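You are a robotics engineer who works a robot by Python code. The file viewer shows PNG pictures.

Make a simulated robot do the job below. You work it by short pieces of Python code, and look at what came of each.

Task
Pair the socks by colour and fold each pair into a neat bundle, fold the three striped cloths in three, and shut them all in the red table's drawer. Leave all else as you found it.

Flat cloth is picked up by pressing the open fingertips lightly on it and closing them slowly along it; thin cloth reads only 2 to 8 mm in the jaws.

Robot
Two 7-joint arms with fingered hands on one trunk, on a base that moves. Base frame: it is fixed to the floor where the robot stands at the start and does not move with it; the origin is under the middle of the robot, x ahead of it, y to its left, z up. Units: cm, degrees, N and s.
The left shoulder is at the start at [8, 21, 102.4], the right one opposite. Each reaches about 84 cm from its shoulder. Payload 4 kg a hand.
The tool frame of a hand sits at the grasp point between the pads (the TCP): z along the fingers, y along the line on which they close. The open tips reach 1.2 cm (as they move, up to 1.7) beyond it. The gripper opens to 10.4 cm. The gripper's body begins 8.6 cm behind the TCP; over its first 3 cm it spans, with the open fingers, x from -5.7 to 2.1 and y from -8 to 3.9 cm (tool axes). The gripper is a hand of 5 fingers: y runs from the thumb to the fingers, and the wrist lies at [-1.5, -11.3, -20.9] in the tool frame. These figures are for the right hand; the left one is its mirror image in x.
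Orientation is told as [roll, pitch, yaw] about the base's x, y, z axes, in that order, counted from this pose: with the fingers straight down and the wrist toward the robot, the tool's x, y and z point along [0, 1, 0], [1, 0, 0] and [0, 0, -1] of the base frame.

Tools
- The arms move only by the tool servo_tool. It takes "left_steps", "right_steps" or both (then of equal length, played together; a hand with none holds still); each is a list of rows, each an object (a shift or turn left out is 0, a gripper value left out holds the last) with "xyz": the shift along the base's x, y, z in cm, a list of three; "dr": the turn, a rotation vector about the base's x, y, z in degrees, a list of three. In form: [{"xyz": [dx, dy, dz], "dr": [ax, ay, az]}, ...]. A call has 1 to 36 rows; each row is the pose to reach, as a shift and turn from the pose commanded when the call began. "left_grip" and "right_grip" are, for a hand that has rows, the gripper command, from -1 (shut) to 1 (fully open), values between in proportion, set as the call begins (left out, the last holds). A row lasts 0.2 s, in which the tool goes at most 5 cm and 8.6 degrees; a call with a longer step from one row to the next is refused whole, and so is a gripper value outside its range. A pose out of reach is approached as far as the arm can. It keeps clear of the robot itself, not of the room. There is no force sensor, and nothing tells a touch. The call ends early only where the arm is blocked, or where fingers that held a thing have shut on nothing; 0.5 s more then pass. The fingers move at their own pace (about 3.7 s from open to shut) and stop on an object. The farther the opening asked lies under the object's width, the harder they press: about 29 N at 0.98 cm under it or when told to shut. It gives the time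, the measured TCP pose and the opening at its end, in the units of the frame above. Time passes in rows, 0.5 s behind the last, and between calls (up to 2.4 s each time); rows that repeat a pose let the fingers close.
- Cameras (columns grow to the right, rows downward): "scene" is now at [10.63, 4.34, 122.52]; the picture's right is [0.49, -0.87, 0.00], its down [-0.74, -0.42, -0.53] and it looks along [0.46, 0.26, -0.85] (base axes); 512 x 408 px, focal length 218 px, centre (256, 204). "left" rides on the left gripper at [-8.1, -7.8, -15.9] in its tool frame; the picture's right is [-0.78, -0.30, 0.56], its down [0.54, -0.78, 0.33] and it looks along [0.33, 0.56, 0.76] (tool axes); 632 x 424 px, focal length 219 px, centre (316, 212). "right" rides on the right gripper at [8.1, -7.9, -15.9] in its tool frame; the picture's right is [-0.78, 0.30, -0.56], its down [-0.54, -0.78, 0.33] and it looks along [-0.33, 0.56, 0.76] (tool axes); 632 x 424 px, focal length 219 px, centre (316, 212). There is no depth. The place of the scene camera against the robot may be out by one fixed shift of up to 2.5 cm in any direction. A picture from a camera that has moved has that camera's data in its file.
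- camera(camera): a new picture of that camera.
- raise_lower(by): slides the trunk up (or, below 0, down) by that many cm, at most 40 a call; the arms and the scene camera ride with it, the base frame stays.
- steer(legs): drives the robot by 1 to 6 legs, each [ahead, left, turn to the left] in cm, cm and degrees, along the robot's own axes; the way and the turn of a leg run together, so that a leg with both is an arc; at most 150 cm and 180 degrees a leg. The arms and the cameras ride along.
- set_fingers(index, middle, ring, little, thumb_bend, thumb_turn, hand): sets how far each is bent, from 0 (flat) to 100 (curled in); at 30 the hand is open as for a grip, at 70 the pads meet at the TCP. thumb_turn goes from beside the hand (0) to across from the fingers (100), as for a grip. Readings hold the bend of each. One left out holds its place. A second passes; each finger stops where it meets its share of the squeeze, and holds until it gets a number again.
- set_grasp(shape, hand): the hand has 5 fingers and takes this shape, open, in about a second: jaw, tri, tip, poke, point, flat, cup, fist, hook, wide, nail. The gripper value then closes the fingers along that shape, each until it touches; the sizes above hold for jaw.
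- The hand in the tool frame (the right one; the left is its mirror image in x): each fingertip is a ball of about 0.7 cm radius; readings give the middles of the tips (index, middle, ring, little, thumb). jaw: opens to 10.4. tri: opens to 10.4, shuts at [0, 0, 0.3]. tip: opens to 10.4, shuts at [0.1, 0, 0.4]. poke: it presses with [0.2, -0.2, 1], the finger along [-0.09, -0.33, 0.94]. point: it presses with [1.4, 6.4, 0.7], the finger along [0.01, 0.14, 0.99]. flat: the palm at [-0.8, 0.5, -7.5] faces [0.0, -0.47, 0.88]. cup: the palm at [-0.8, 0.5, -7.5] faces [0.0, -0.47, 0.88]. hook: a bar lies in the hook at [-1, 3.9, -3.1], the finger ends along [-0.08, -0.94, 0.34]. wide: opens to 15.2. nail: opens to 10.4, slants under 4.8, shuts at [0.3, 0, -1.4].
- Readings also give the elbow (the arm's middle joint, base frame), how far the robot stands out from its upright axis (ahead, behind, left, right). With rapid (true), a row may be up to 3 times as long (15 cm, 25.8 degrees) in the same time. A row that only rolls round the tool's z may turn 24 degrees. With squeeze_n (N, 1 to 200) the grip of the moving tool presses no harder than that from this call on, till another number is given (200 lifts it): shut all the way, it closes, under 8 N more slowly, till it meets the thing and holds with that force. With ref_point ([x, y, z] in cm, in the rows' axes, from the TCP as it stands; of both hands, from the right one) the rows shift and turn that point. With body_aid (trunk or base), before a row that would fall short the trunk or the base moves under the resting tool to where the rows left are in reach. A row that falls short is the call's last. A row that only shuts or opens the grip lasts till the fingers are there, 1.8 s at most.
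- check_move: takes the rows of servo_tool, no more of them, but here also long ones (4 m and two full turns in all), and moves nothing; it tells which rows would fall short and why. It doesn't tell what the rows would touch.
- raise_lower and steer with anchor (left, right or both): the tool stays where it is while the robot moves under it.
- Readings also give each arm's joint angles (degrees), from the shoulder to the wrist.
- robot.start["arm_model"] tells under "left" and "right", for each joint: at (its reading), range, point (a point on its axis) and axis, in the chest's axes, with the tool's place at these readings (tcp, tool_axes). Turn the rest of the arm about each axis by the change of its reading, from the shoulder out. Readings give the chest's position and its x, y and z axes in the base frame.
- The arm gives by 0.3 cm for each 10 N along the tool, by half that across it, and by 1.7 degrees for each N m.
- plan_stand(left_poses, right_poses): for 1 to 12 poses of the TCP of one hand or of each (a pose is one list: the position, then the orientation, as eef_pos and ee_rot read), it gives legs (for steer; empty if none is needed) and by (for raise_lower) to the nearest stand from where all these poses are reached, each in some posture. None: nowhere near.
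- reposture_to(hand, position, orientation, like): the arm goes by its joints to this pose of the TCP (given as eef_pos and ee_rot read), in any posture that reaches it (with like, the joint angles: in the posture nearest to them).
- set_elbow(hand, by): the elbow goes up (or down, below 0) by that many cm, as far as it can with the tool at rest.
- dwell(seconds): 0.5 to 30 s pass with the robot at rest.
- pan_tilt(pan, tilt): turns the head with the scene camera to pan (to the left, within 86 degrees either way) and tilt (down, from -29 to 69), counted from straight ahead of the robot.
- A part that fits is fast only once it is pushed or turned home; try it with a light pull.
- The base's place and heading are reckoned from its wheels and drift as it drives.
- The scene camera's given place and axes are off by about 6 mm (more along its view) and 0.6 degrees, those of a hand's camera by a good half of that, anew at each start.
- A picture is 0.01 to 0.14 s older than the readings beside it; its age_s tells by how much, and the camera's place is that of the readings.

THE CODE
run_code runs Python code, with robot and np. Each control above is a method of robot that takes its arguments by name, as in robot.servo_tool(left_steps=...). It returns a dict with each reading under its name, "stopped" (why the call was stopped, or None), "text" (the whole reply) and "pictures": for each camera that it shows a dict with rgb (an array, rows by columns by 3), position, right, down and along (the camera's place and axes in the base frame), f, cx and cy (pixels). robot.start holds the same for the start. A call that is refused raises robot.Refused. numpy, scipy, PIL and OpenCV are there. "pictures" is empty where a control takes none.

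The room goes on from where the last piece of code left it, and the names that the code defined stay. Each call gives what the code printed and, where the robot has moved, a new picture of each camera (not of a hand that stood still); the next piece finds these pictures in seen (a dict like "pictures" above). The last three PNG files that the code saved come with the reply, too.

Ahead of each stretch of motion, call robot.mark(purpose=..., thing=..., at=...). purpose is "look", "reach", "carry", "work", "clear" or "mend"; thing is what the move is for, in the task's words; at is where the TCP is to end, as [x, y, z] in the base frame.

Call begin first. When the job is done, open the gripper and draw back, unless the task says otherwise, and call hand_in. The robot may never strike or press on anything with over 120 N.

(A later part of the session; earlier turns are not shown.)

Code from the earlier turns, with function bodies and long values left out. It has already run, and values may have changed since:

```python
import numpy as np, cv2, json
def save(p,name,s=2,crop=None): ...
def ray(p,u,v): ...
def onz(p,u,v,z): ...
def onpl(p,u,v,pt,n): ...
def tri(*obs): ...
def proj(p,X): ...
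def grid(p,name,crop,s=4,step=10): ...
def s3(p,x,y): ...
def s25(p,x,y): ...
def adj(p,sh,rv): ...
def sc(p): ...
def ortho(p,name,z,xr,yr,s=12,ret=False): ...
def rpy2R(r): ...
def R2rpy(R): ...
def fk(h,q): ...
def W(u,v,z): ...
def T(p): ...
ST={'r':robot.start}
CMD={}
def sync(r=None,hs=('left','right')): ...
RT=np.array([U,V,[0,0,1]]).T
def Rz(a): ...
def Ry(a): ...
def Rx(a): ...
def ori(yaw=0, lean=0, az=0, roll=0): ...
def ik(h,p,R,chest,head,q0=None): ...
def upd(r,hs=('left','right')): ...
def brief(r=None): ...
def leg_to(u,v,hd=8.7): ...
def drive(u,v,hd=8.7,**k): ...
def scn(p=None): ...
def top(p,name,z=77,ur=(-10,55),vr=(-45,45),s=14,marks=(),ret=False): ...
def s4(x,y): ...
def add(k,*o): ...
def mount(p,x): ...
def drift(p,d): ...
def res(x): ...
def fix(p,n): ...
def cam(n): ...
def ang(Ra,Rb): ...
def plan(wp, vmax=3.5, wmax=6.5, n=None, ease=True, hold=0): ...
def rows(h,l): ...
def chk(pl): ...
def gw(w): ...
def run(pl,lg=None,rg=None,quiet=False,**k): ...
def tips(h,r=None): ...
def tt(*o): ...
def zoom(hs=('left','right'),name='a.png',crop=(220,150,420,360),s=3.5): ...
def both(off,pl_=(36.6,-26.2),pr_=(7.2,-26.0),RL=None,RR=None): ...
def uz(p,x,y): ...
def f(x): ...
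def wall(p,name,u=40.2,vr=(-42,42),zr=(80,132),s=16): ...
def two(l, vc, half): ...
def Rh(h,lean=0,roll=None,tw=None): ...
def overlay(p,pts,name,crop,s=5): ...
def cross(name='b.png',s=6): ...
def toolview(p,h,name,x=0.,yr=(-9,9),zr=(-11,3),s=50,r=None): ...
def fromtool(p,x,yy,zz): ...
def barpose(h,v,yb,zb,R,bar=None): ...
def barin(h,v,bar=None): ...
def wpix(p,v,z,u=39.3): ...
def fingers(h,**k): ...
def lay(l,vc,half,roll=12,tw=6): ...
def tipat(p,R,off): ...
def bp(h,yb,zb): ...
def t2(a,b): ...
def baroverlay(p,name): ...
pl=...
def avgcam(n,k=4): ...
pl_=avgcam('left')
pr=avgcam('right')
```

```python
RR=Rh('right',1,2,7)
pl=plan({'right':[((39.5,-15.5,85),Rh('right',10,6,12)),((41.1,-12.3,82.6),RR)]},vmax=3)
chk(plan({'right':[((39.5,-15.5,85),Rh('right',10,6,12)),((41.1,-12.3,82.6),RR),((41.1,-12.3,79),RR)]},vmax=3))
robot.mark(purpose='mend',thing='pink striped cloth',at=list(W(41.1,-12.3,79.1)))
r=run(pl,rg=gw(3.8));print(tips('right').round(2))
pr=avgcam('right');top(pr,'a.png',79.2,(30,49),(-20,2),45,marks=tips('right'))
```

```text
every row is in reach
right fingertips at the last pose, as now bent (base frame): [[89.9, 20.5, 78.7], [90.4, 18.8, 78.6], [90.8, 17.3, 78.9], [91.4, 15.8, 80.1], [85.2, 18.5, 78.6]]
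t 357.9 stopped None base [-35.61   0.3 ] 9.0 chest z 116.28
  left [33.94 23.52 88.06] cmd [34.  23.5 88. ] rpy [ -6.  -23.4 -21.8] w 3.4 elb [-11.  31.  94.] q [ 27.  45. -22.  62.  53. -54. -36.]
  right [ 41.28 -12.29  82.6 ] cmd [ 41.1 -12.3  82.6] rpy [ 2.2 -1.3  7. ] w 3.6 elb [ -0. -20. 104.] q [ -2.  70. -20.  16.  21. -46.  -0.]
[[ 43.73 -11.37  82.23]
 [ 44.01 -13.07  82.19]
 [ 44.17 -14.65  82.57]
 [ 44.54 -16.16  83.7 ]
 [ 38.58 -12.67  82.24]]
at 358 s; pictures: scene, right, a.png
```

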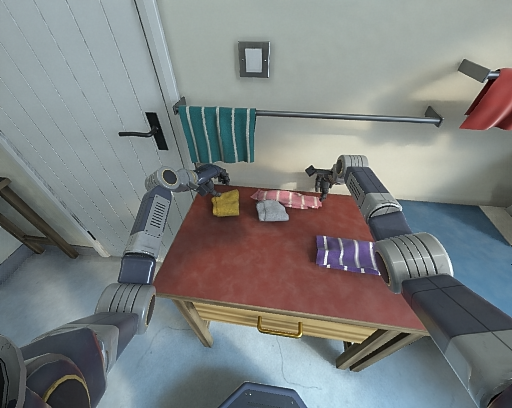

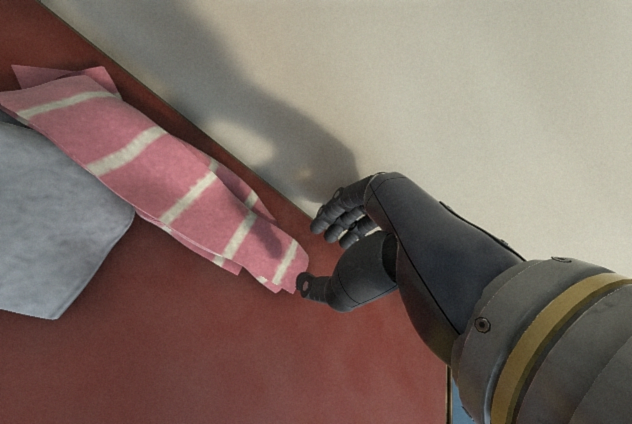

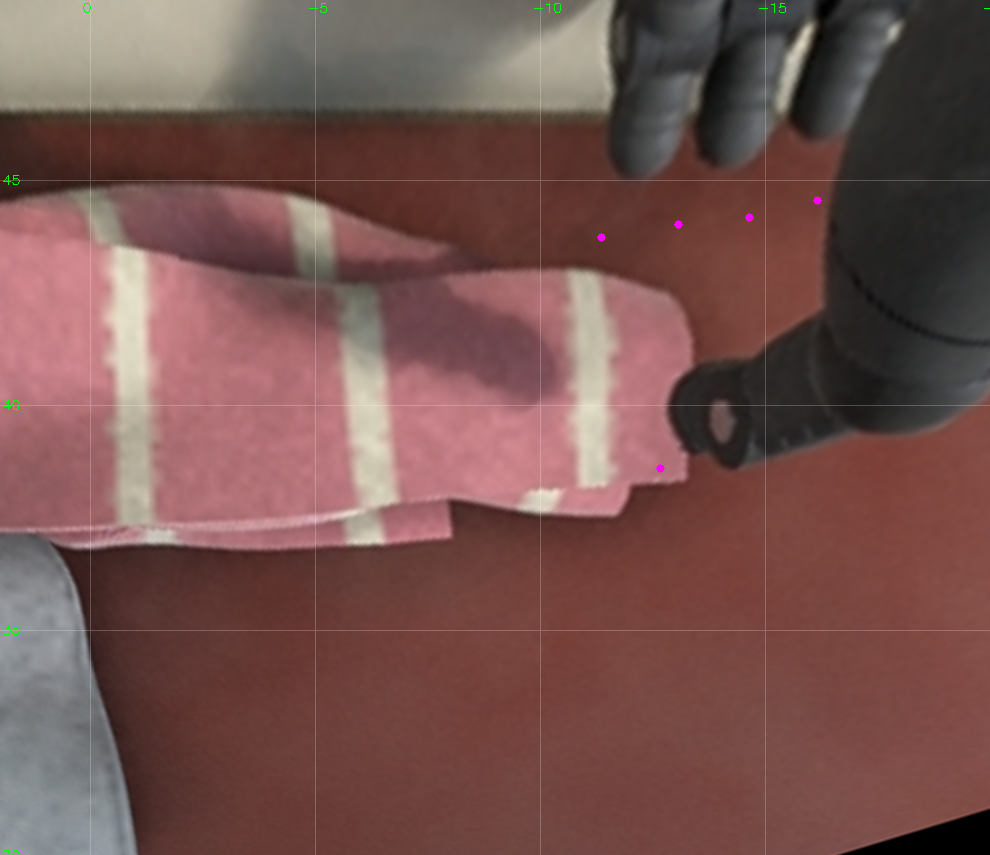

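```python
r=run(plan({'right':[((41.3,-11.9,81),None),((41.35,-11.85,78.95),None)]},vmax=1.3));print(tips('right').round(2))
r=run(plan({'right':[(None,None)]},n=8,ease=False),rg=-1);print(r['right_bend'])
pr=cam('right');save(pr,'a.png',4,(160,130,420,340))
r=run(plan({'right':[((40,-12.2,84),Rh('right',8,2,7))]},vmax=1.5))
pr=avgcam('right');save(pr,'b.png',3,(0,40,420,340))
```

```text
t 359.3 stopped None base [-35.61   0.3 ] 9.0 chest z 116.28
  left [33.93 23.52 88.06] cmd [34.  23.5 88. ] rpy [ -6.  -23.4 -21.8] w 3.4 elb [-11.  31.  94.] q [ 27.  45. -22.  62.  53. -54. -36.]
  right [ 41.35 -11.79  79.49] cmd [ 41.35 -11.85  78.95] rpy [ 2.2 -1.2  7.1] w 3.63 elb [  0. -19. 106.] q [ -4.  73. -18.   3.  22. -38.  -3.]
[[ 43.8  -10.86  79.12]
 [ 44.09 -12.56  79.07]
 [ 44.25 -14.14  79.45]
 [ 44.62 -15.65  80.59]
 [ 38.84 -12.05  79.2 ]]
t 362.8 stopped None base [-35.61   0.3 ] 9.0 chest z 116.28
  left [33.93 23.54 88.07] cmd [34.  23.5 88. ] rpy [ -6.  -23.4 -21.8] w 3.4 elb [-11.  31.  94.] q [ 27.  45. -22.  62.  53. -54. -36.]
  right [ 41.35 -11.79  79.45] cmd [ 41.35 -11.85  78.95] rpy [ 2.1 -1.2  7. ] w 0.0 elb [  0. -19. 106.] q [ -4.  73. -18.   4.  22. -38.  -3.]
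[69.0, 71.0, 72.0, 72.0, 69.0, 100.0]
t 364.3 stopped None base [-35.61   0.3 ] 9.0 chest z 116.4
  left [33.94 23.52 88.04] cmd [34.  23.5 88. ] rpy [ -6.1 -23.4 -21.8] w 3.4 elb [-11.  31.  94.] q [ 27.  44. -22.  62.  53. -54. -36.]
  right [ 39.81 -12.19  84.42] cmd [ 40.  -12.2  84. ] rpy [ 1.2 -8.3  6.8] w 0.0 elb [ -3. -23.  99.] q [  3.  58. -24.  40.  17. -50.   7.]
at 364 s; pictures: scene, right, a.png, b.png
```

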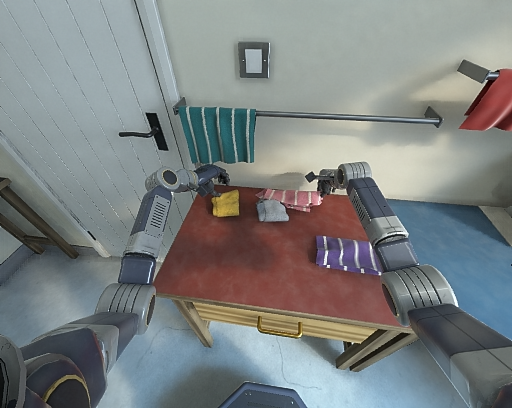

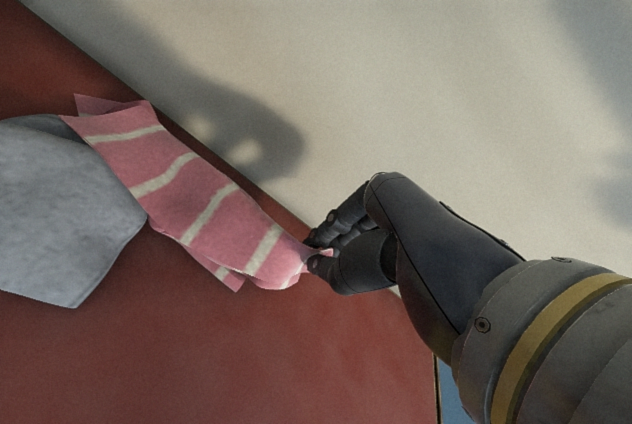

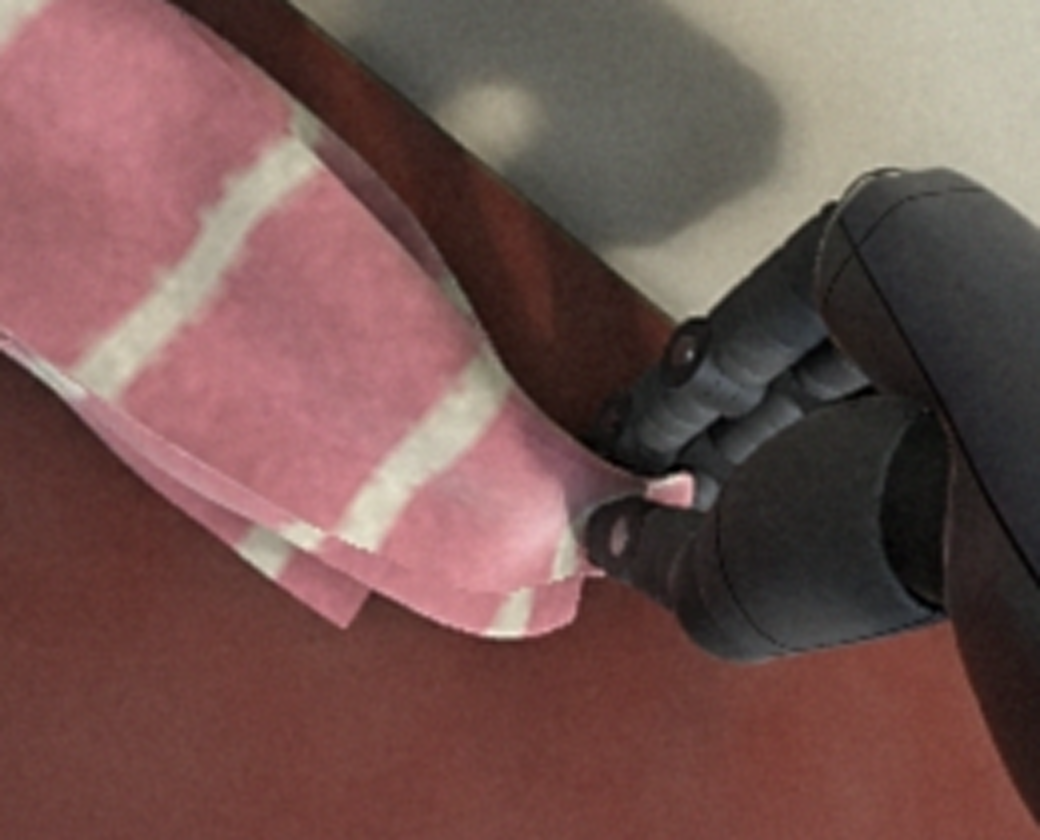

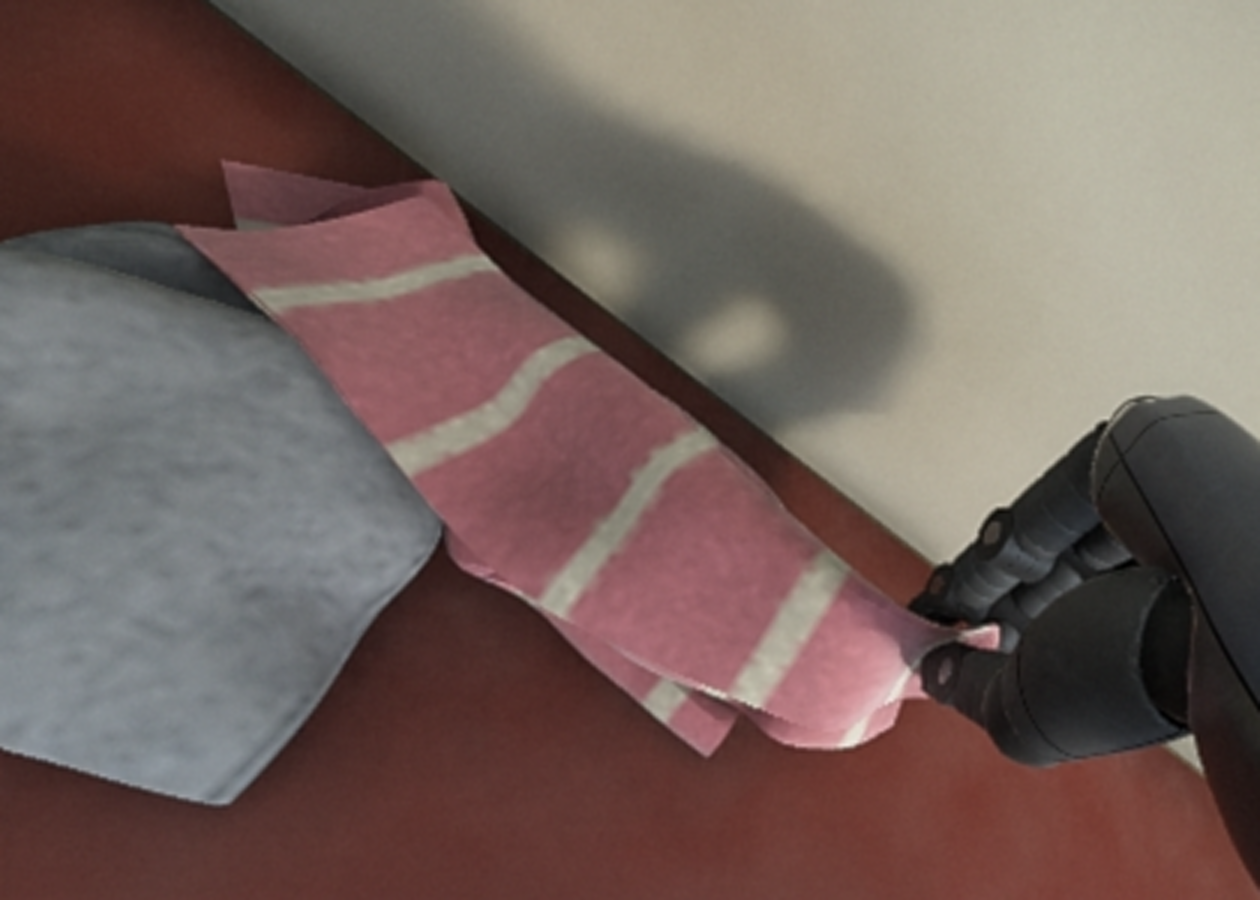

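```python
robot.mark(purpose='mend',thing='pink striped cloth',at=list(W(20,-6,119)))
pl=plan({'right':[((37.5,-9,93),Rh('right',20,4,8)),((34.5,-6.5,104),Rh('right',32,6,10)),((31,-6,117),Rh('right',42,8,12)),((20,-6,120),Rh('right',50,8,14))],
 'left':[((29,23.5,90),None),((23,23.5,93),Rh('left',35,18,22)),((18,23,97),Rh('left',45,22,24)),((15,22,99),Rh('left',55,25,25))]},vmax=3.0)
chk(pl)
r=run(pl)
pl_=avgcam('left');pr=avgcam('right');ps=avgcam('scene')
save(pl_,'a.png',2);save(ps,'b.png',4,(170,40,400,280))
```

```text
every row is in reach
left fingertips at the last pose, as now bent (base frame): [[58.1, 47.7, 100.5], [58.9, 49.2, 100.7], [59.4, 50.9, 101.1], [59.3, 52.5, 102.2], [55.4, 50.0, 96.9]]
right fingertips at the last pose, as now bent (base frame): [[65.8, 23.0, 120.4], [66.5, 21.1, 120.5], [66.8, 19.7, 120.7], [66.6, 18.1, 121.7], [65.5, 21.7, 119.8]]
t 368.6 stopped None base [-35.61   0.3 ] 9.0 chest z 116.34
  left [15.03 22.04 99.06] cmd [15. 22. 99.] rpy [  5.9 -47.8 -38.8] w 3.4 elb [-25.  25.  87.] q [ 45.  13. -16. 111.  73. -70. -56.]
  right [ 19.85  -6.02 120.42] cmd [ 20.  -6. 120.] rpy [ -8.1 -48.4  21.4] w 0.0 elb [ -4. -24.  98.] q [  7.  56. -26. 117.   7. -82.  14.]
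at 371 s; pictures: scene, right, left, a.png, b.png
```

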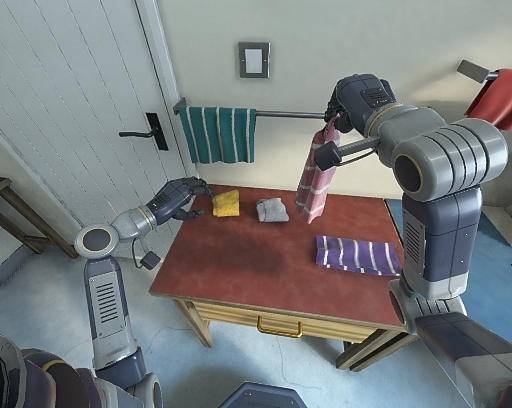

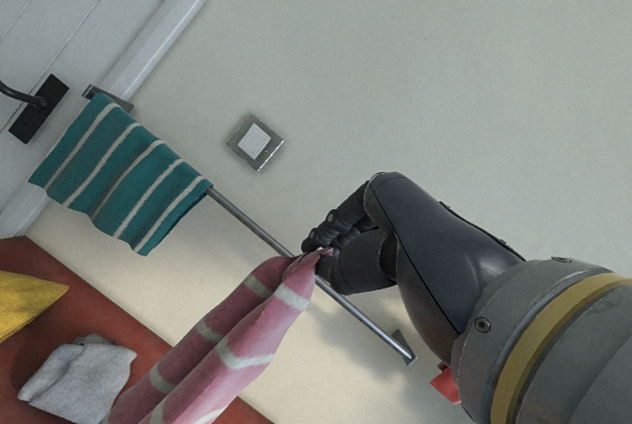

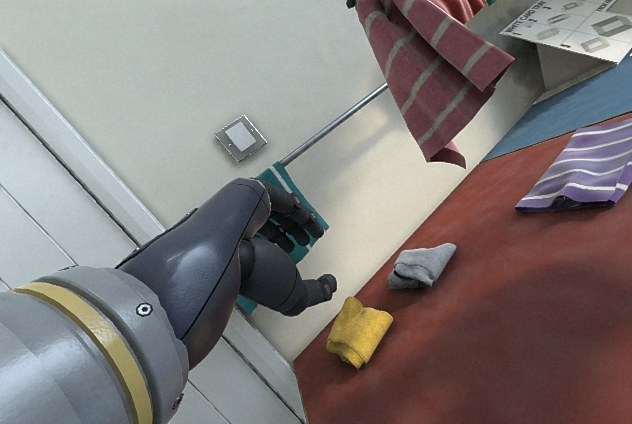

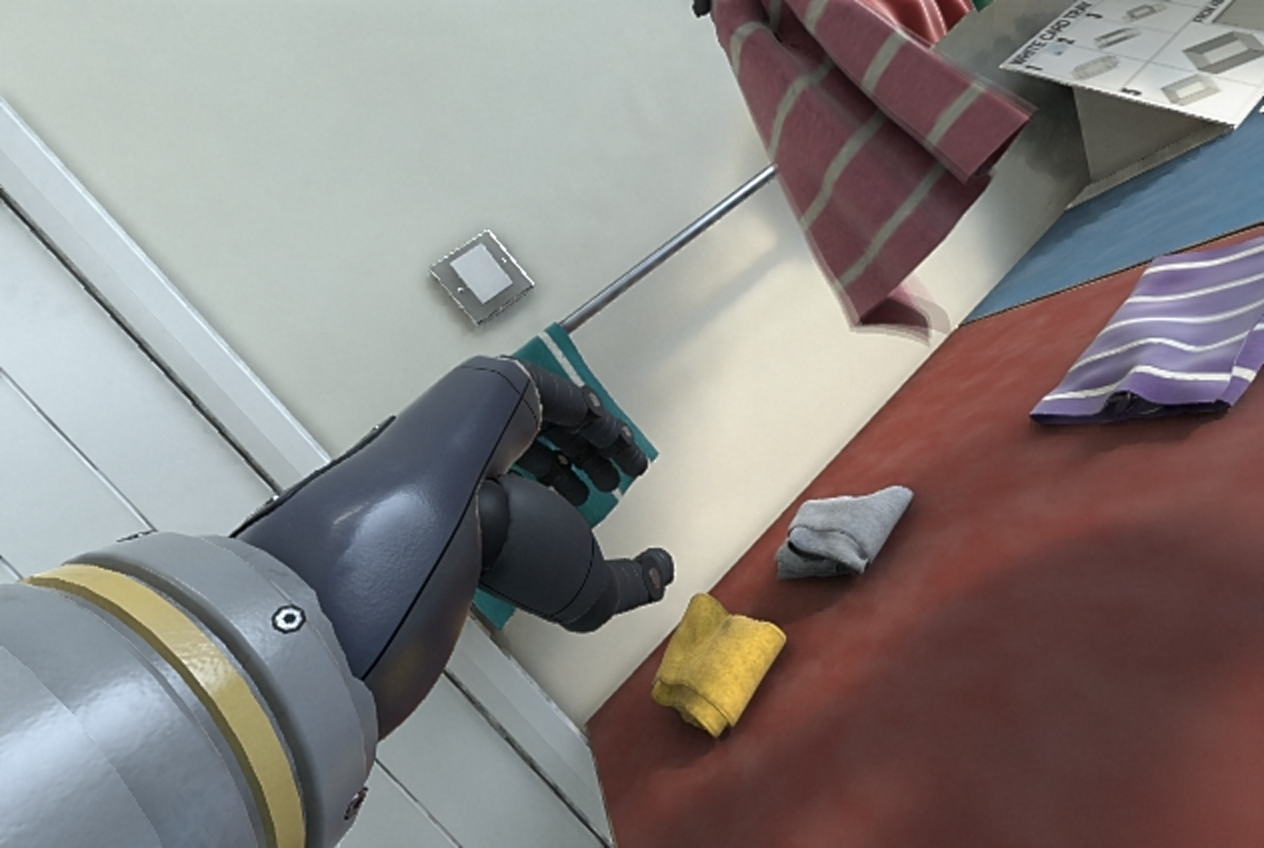

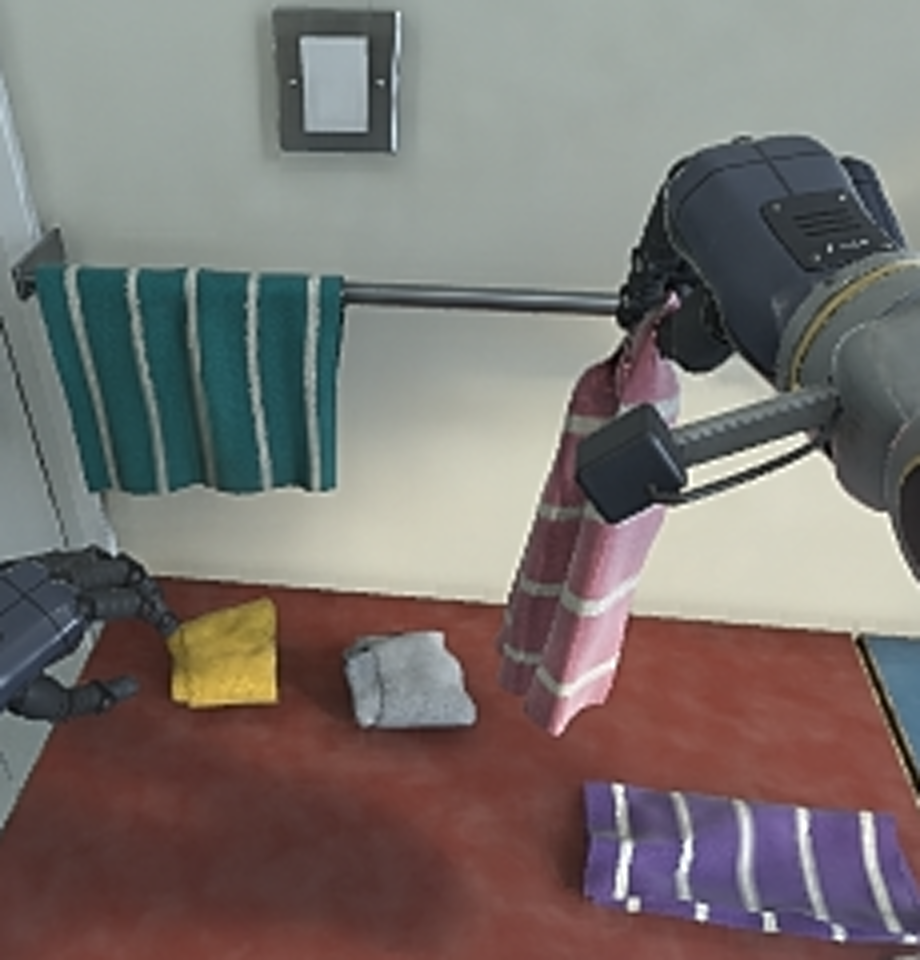

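```python
pl_=cam('left');pr=cam('right');ps=cam('scene')
grid(pl_,'a.png',(330,0,530,190),5);grid(ps,'b.png',(280,100,360,235),8,5);grid(pr,'c.png',(90,220,360,424),4)
```

```text
at 371 s; pictures: a.png, b.png, c.png
```

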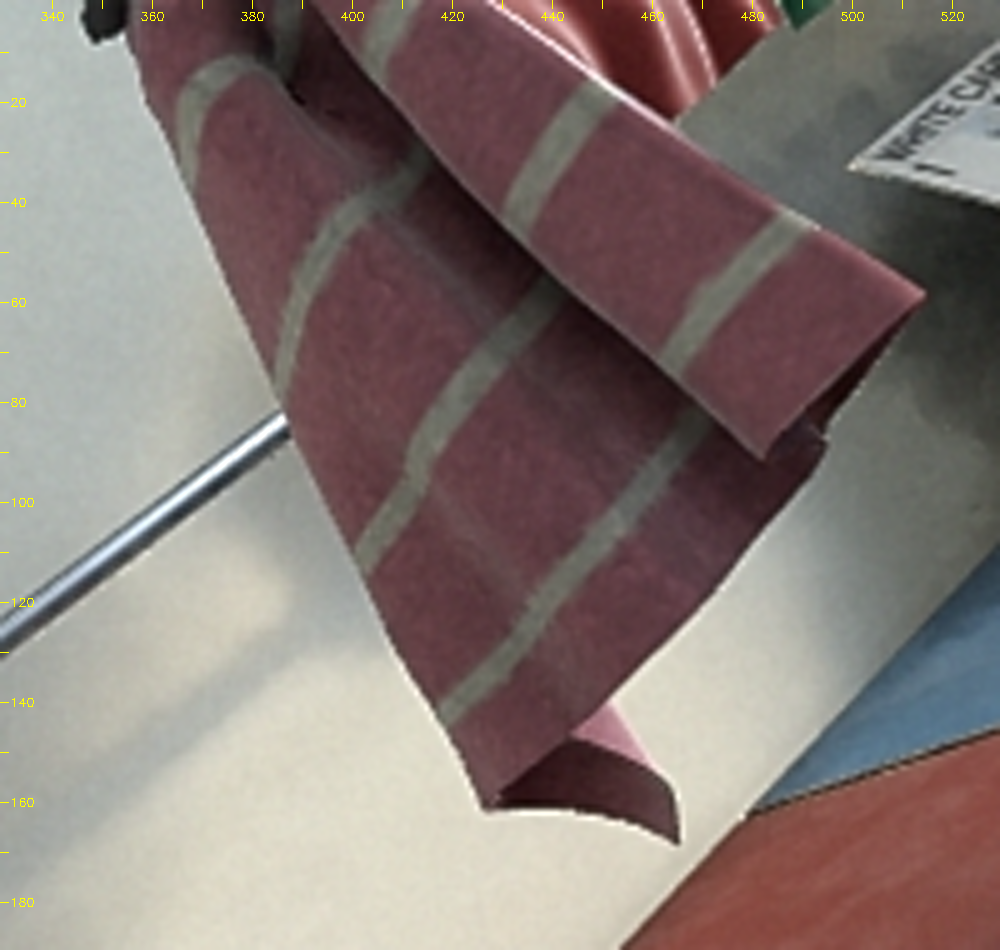

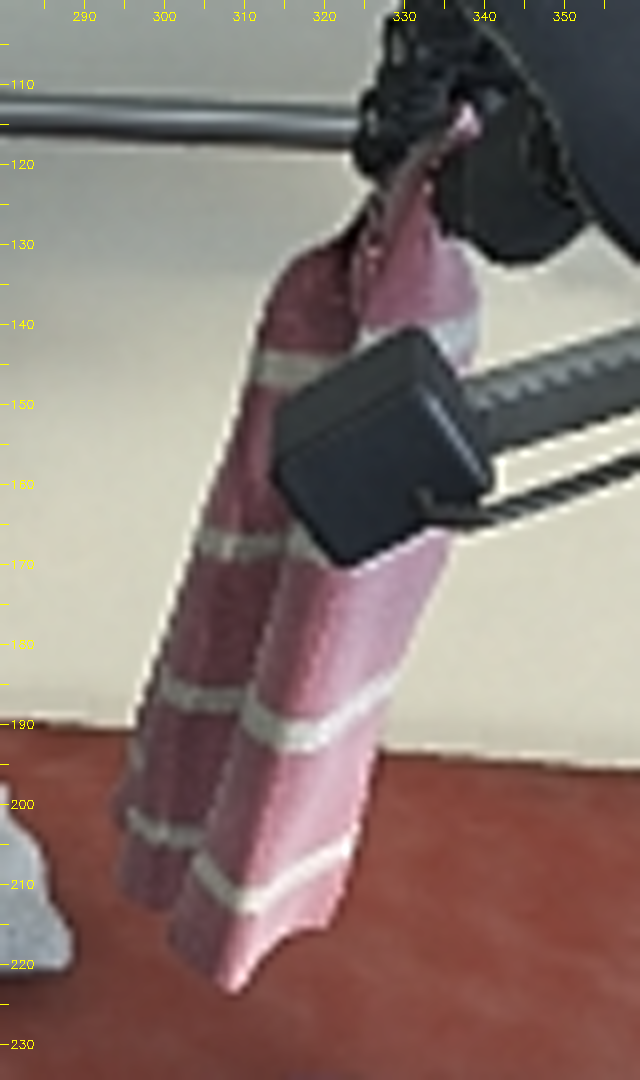

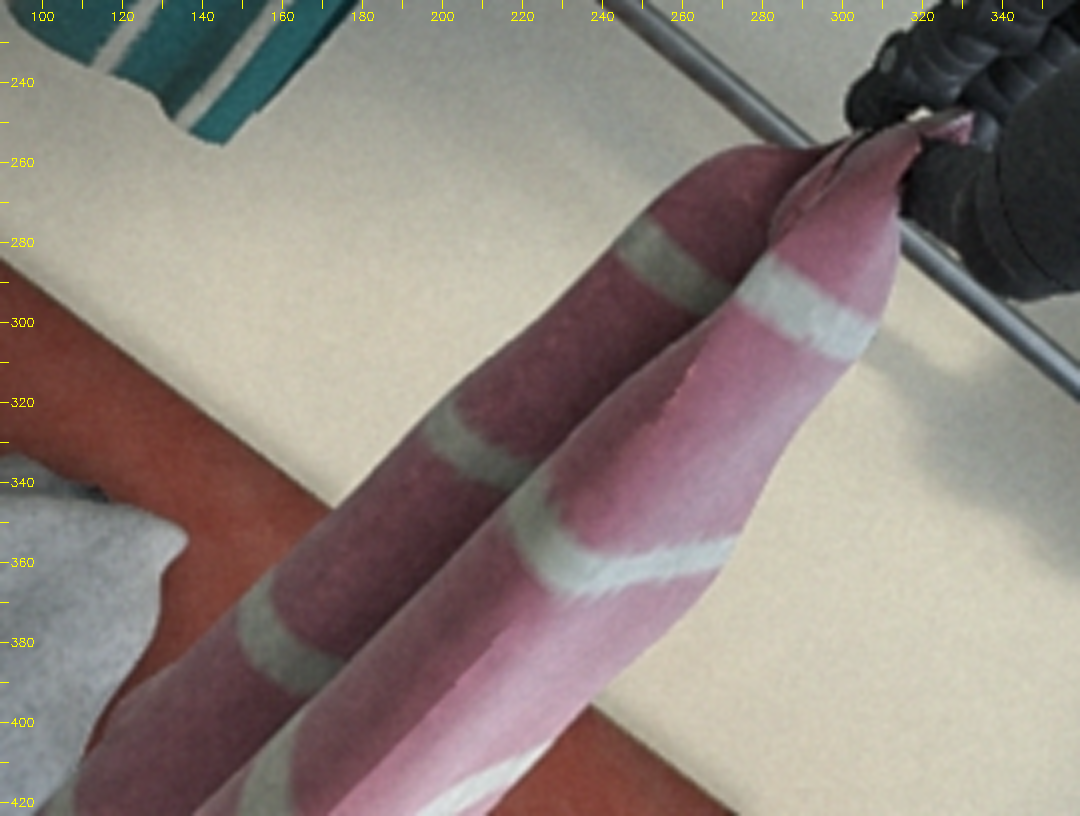

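```python
for k,a,b in [('TL',(482,91),(300.8,216.8)),('fold',(514,58.5),(308.5,223.5)),('s1 edge',(464.5,74),(304.3,207)),('s1 fold',(489,44),(311,212)),('s2 edge',(433,46),(310.5,188)),('s2 fold',(449,18),(316,191.5)),('far fold',(427,161),(294,200)),('nxt',(495,87),(320,215))]:
    x,e=tt((pl_,*a),(ps,*b));print(k,x.round(2),e)
print(T(pl_['position']))
```

```text
TL [12.58 -2.48 99.95] [0.29, 0.29]
fold [  9.95  -4.11 100.72] [0.22, 0.22]
s1 edge [ 13.31  -2.96 102.53] [0.25, 0.25]
s1 fold [ 10.98  -4.29 103.36] [0.16, 0.16]
s2 edge [ 14.65  -3.65 107.22] [0.26, 0.26]
s2 fold [ 12.51  -4.58 108.11] [0.21, 0.21]
far fold [22.76 -1.13 95.77] [0.39, 0.39]
nxt [14.42 -7.31 99.  ] [0.12, 0.12]
[ -4.01  24.52 103.37]
at 371 s; pictures: none, as the robot has not moved
```

```python
def Rax(y,z):
    # tool orientation from table-frame axes
    z=np.array(z,float);z/=np.linalg.norm(z);y=np.array(y,float);y-=z*(y@z);y/=np.linalg.norm(y)
    return RT@np.array([np.cross(y,z),y,z]).T
print(np.round(RT.T@ori(),2))
RRn=Rz(55)@CMD['right'][1]
RLh=Rax((0.95,0.3,0),(0.3,-0.95,-0.25))
pl=plan({'right':[((25,-1,119.5),RRn)],'left':[((14.5,5.5,102),RLh)]},vmax=2.5,wmax=5,hold=2)
chk(pl)
for h in pl: print(h,[np.round(x) for x in ik(h,*pl[h][-1],np.array(ST['r']['chest position']),9.0)[:2]])
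```

```text
[[ 0.  1.  0.]
 [ 1.  0.  0.]
 [ 0.  0. -1.]]
every row is in reach
left fingertips at the last pose, as now bent (base frame): [[61.1, 33.4, 102.5], [61.0, 33.8, 100.9], [60.6, 34.5, 99.3], [60.1, 36.0, 98.2], [56.5, 31.4, 102.0]]
right fingertips at the last pose, as now bent (base frame): [[69.3, 28.5, 119.9], [71.2, 28.0, 120.0], [72.5, 27.4, 120.2], [73.7, 26.3, 121.2], [70.2, 27.5, 119.3]]
right [array([  1.,  65.,   4.,  71.,  71., -84., -48.]), np.float64(0.0)]
left [array([ 22.,   9., -22., 118.,  43., -56.,  50.]), np.float64(0.0)]
at 371 s; pictures: scene
```

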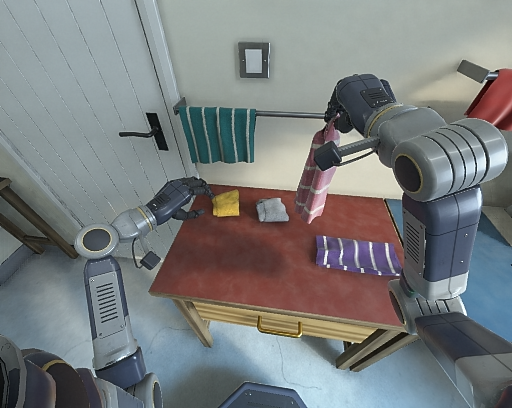

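```python
robot.mark(purpose='mend',thing='pink striped cloth',at=list(W(17.5,-5,101)))
r=run(pl,lg=gw(3.2))
pl_=cam('left');ps=cam('scene');pr=cam('right')
save(pl_,'a.png',2);grid(ps,'b.png',(220,90,360,245),7,5)
```

```text
t 375.4 stopped None base [-35.61   0.3 ] 9.0 chest z 116.29
  left [ 14.42   5.43 102.05] cmd [ 14.5   5.5 102. ] rpy [-75.8  -0.1  17.7] w 3.23 elb [-26.  23.  86.] q [ 22.   9. -23. 119.  42. -56.  51.]
  right [ 24.8   -1.13 119.96] cmd [ 25.   -1.  119.5] rpy [ -7.8 -48.2  76. ] w 0.0 elb [ -2. -26. 103.] q [ 12.  67. -14.  71.  84. -74. -45.]
at 376 s; pictures: scene, right, left, a.png, b.png
```

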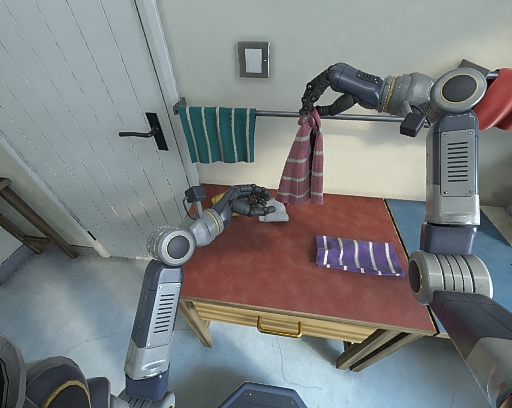

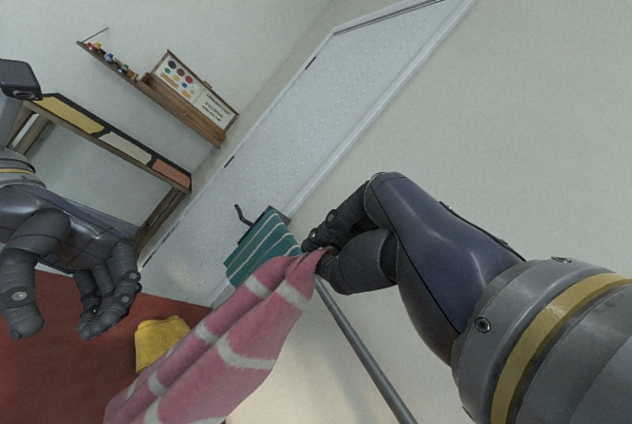

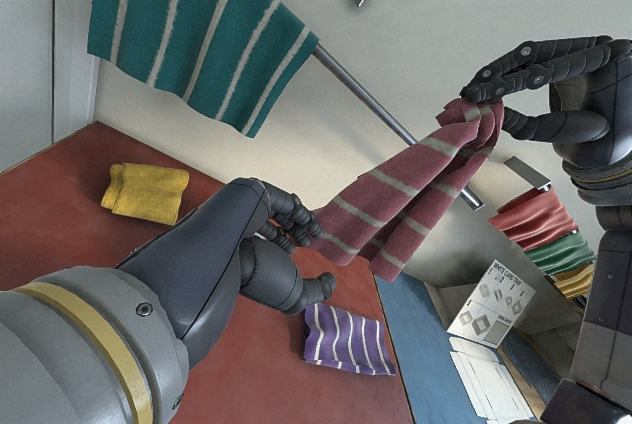

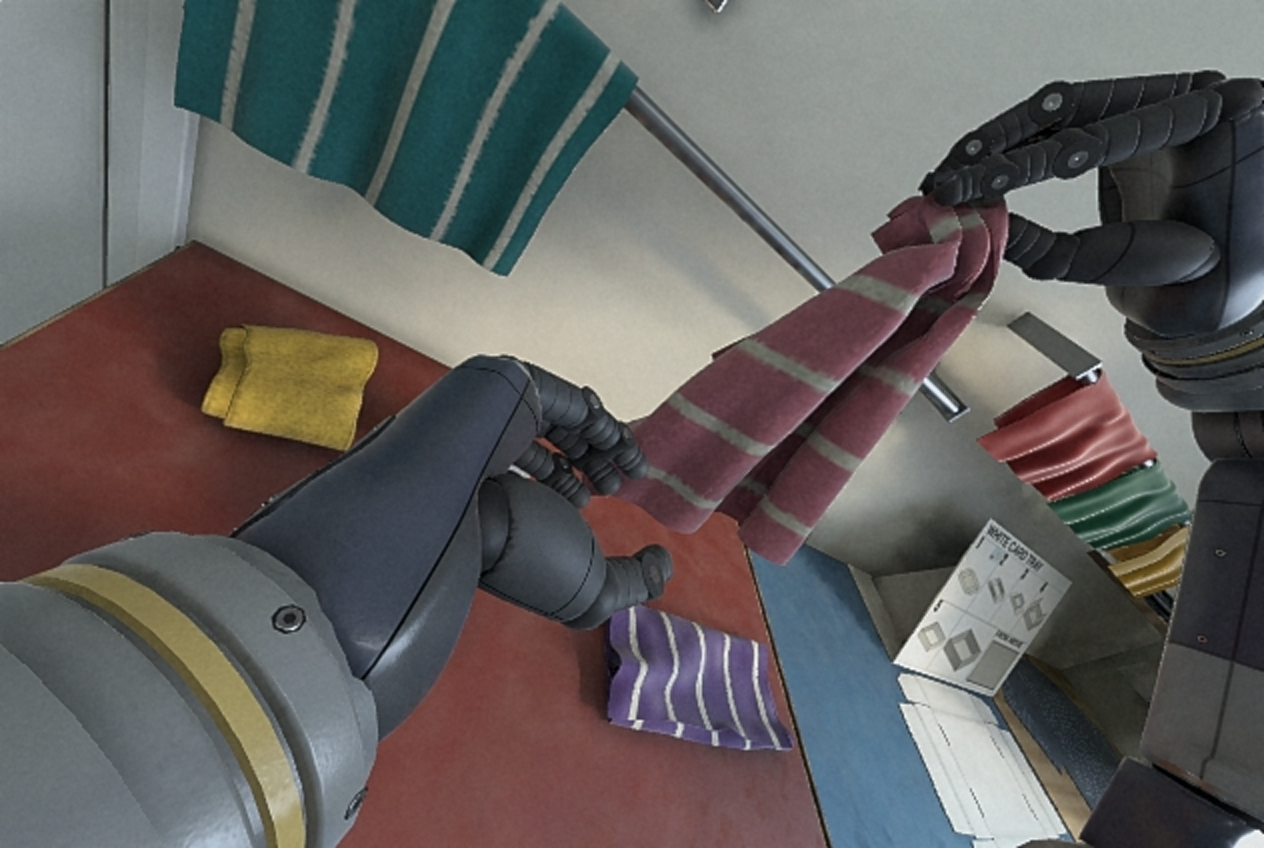

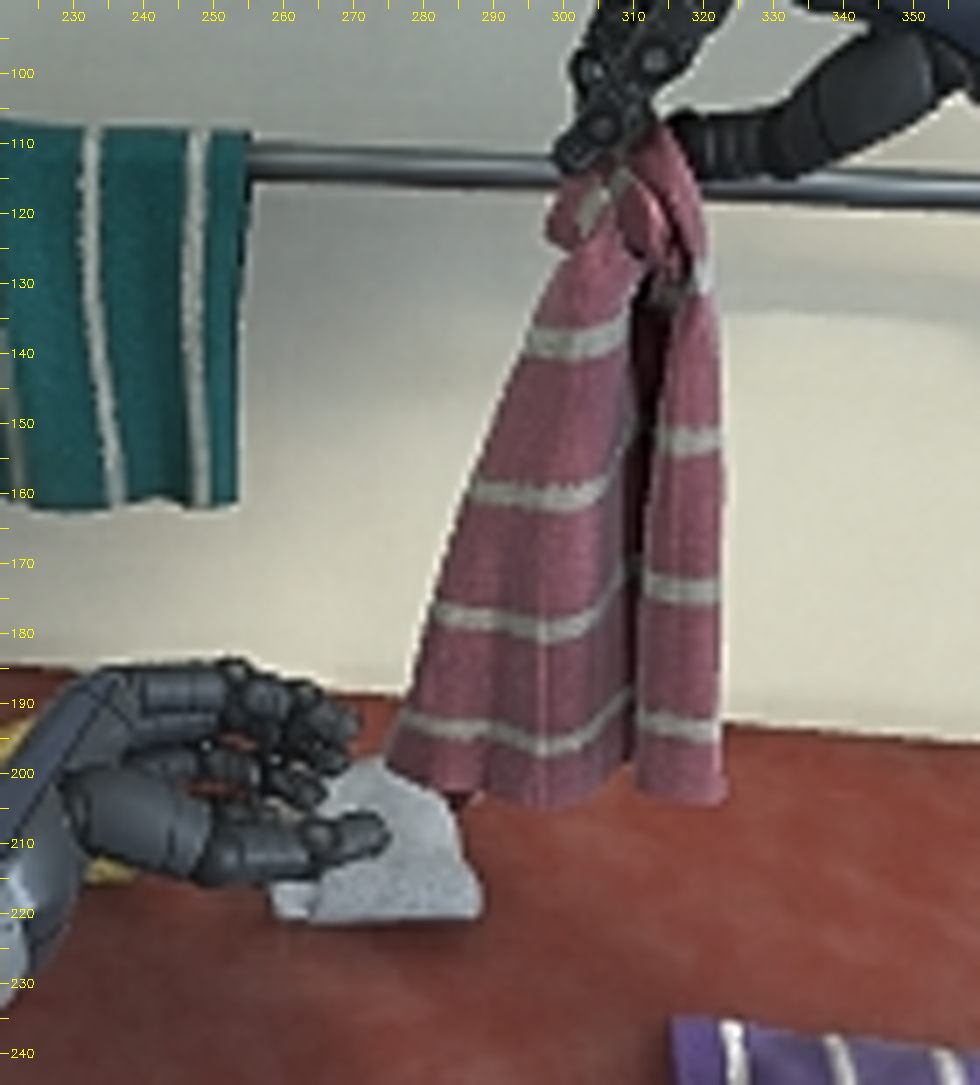

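```python
pl_=cam('left');ps=cam('scene')
grid(pl_,'a.png',(295,170,455,295),7);grid(ps,'b.png',(265,160,335,215),14,5)
for k,a,b in [('TL',(369.3,269),(310.5,202.3)),('fold',(391.5,282.3),(323,203.7)),('s1 edge',(380,252),(311,192.5)),('s1 fold',(403.5,266),(322,194)),('bulge',(346,266),(297,204.3)),('s1 bulge',(356,253),(297,196))]:
    x,e=tt((pl_,*a),(ps,*b));print(k,x.round(2),e)
```

```text
TL [ 17.46  -5.04 100.13] [0.16, 0.16]
fold [ 16.2   -7.82 101.01] [0.02, 0.02]
s1 edge [ 18.54  -4.81 102.45] [0.16, 0.16]
s1 fold [ 16.84  -7.12 103.59] [0.06, 0.06]
bulge [17.24 -1.79 99.23] [0.15, 0.15]
s1 bulge [ 17.81  -1.52 101.4 ] [0.04, 0.04]
at 376 s; pictures: a.png, b.png
```

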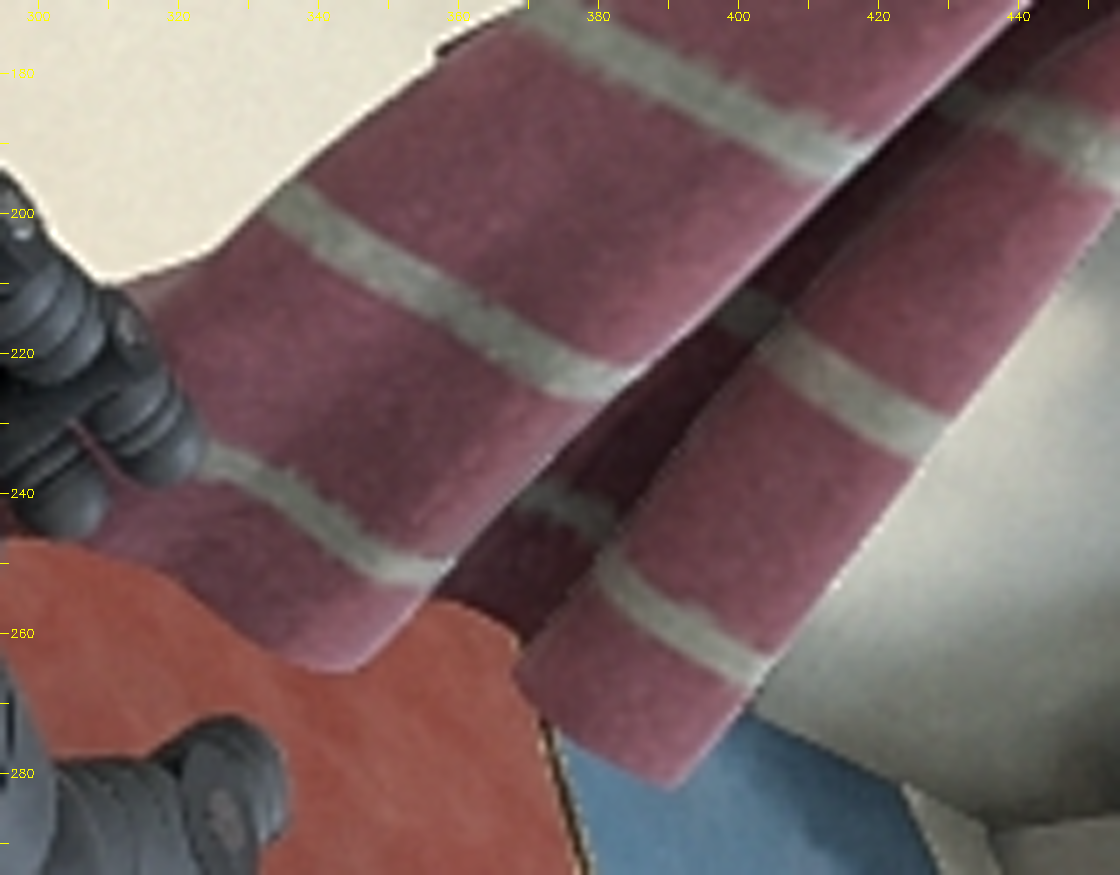

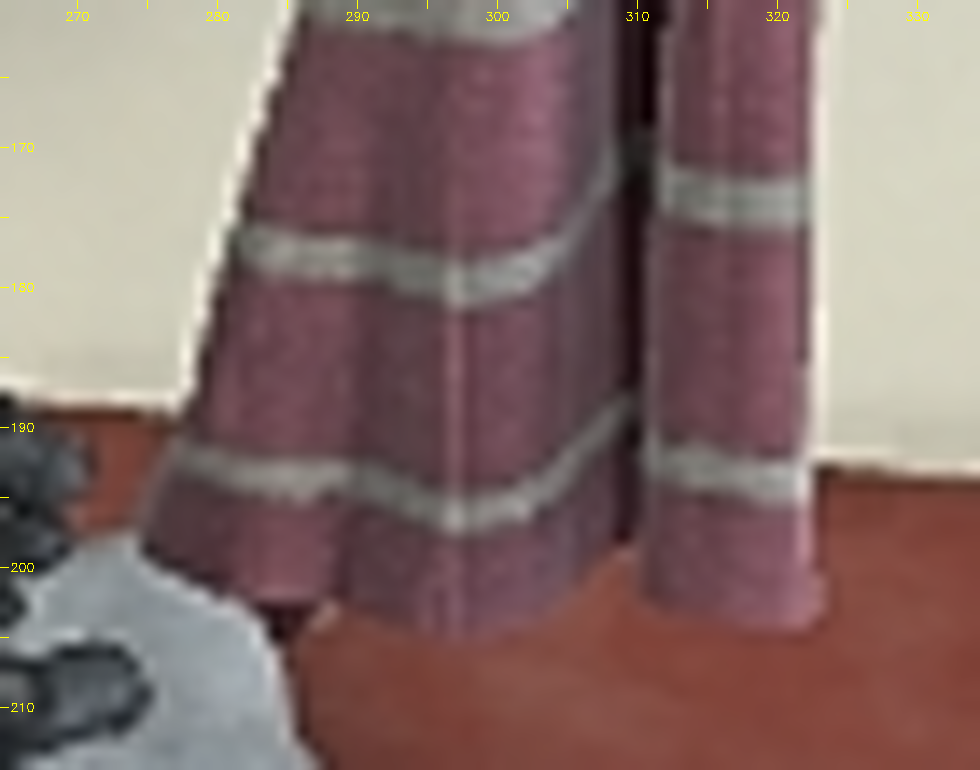

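```python
RLc=Rax((0.98,0.0,-0.15),(0.12,-0.77,0.62))
pl=plan({'right':[((25,-1,122.5),None),((25,-1,124.5),None),((25,-1,124.5),None)],'left':[((14.5,4,100.5),Rax((0.97,0.2,-0.05),(0.2,-0.95,0.2))),((15.8,0,100),RLc),((17.2,-4.6,102.2),RLc)]},vmax=1.8,wmax=5,hold=1)
chk(pl)
r=run(pl,lg=gw(2.5))
pl_=cam('left');ps=cam('scene');print(tips('left').round(2))
grid(pl_,'a.png',(270,150,430,300),7);grid(ps,'b.png',(265,140,345,215),13,5)
```

```text
every row is in reach
left fingertips at the last pose, as now bent (base frame): [[65.2, 23.7, 102.6], [65.3, 22.6, 101.2], [65.1, 21.8, 99.7], [65.0, 21.8, 97.8], [60.6, 22.6, 102.8]]
right fingertips at the last pose, as now bent (base frame): [[69.3, 28.4, 124.8], [71.2, 28.0, 125.0], [72.5, 27.4, 125.2], [73.7, 26.3, 126.2], [70.2, 27.5, 124.3]]
t 380.2 stopped None base [-35.61   0.3 ] 9.0 chest z 116.29
  left [ 17.16  -4.65 102.23] cmd [ 17.2  -4.6 102.2] rpy [-128.8    9.5    1.2] w 2.44 elb [-24.  22.  86.] q [  3.  11. -27.  84. 145. -27. -13.]
  right [ 24.83  -1.1  124.94] cmd [ 25.   -1.  124.5] rpy [ -7.7 -48.2  75.9] w 0.0 elb [  0. -26. 106.] q [ 11.  74. -13.  68.  84. -76. -41.]
[[ 19.1   -4.55 102.68]
 [ 19.02  -5.6  101.22]
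 [ 18.8   -6.38  99.74]
 [ 18.71  -6.35  97.79]
 [ 15.14  -4.9  102.79]]
at 381 s; pictures: scene, right, left, a.png, b.png
```

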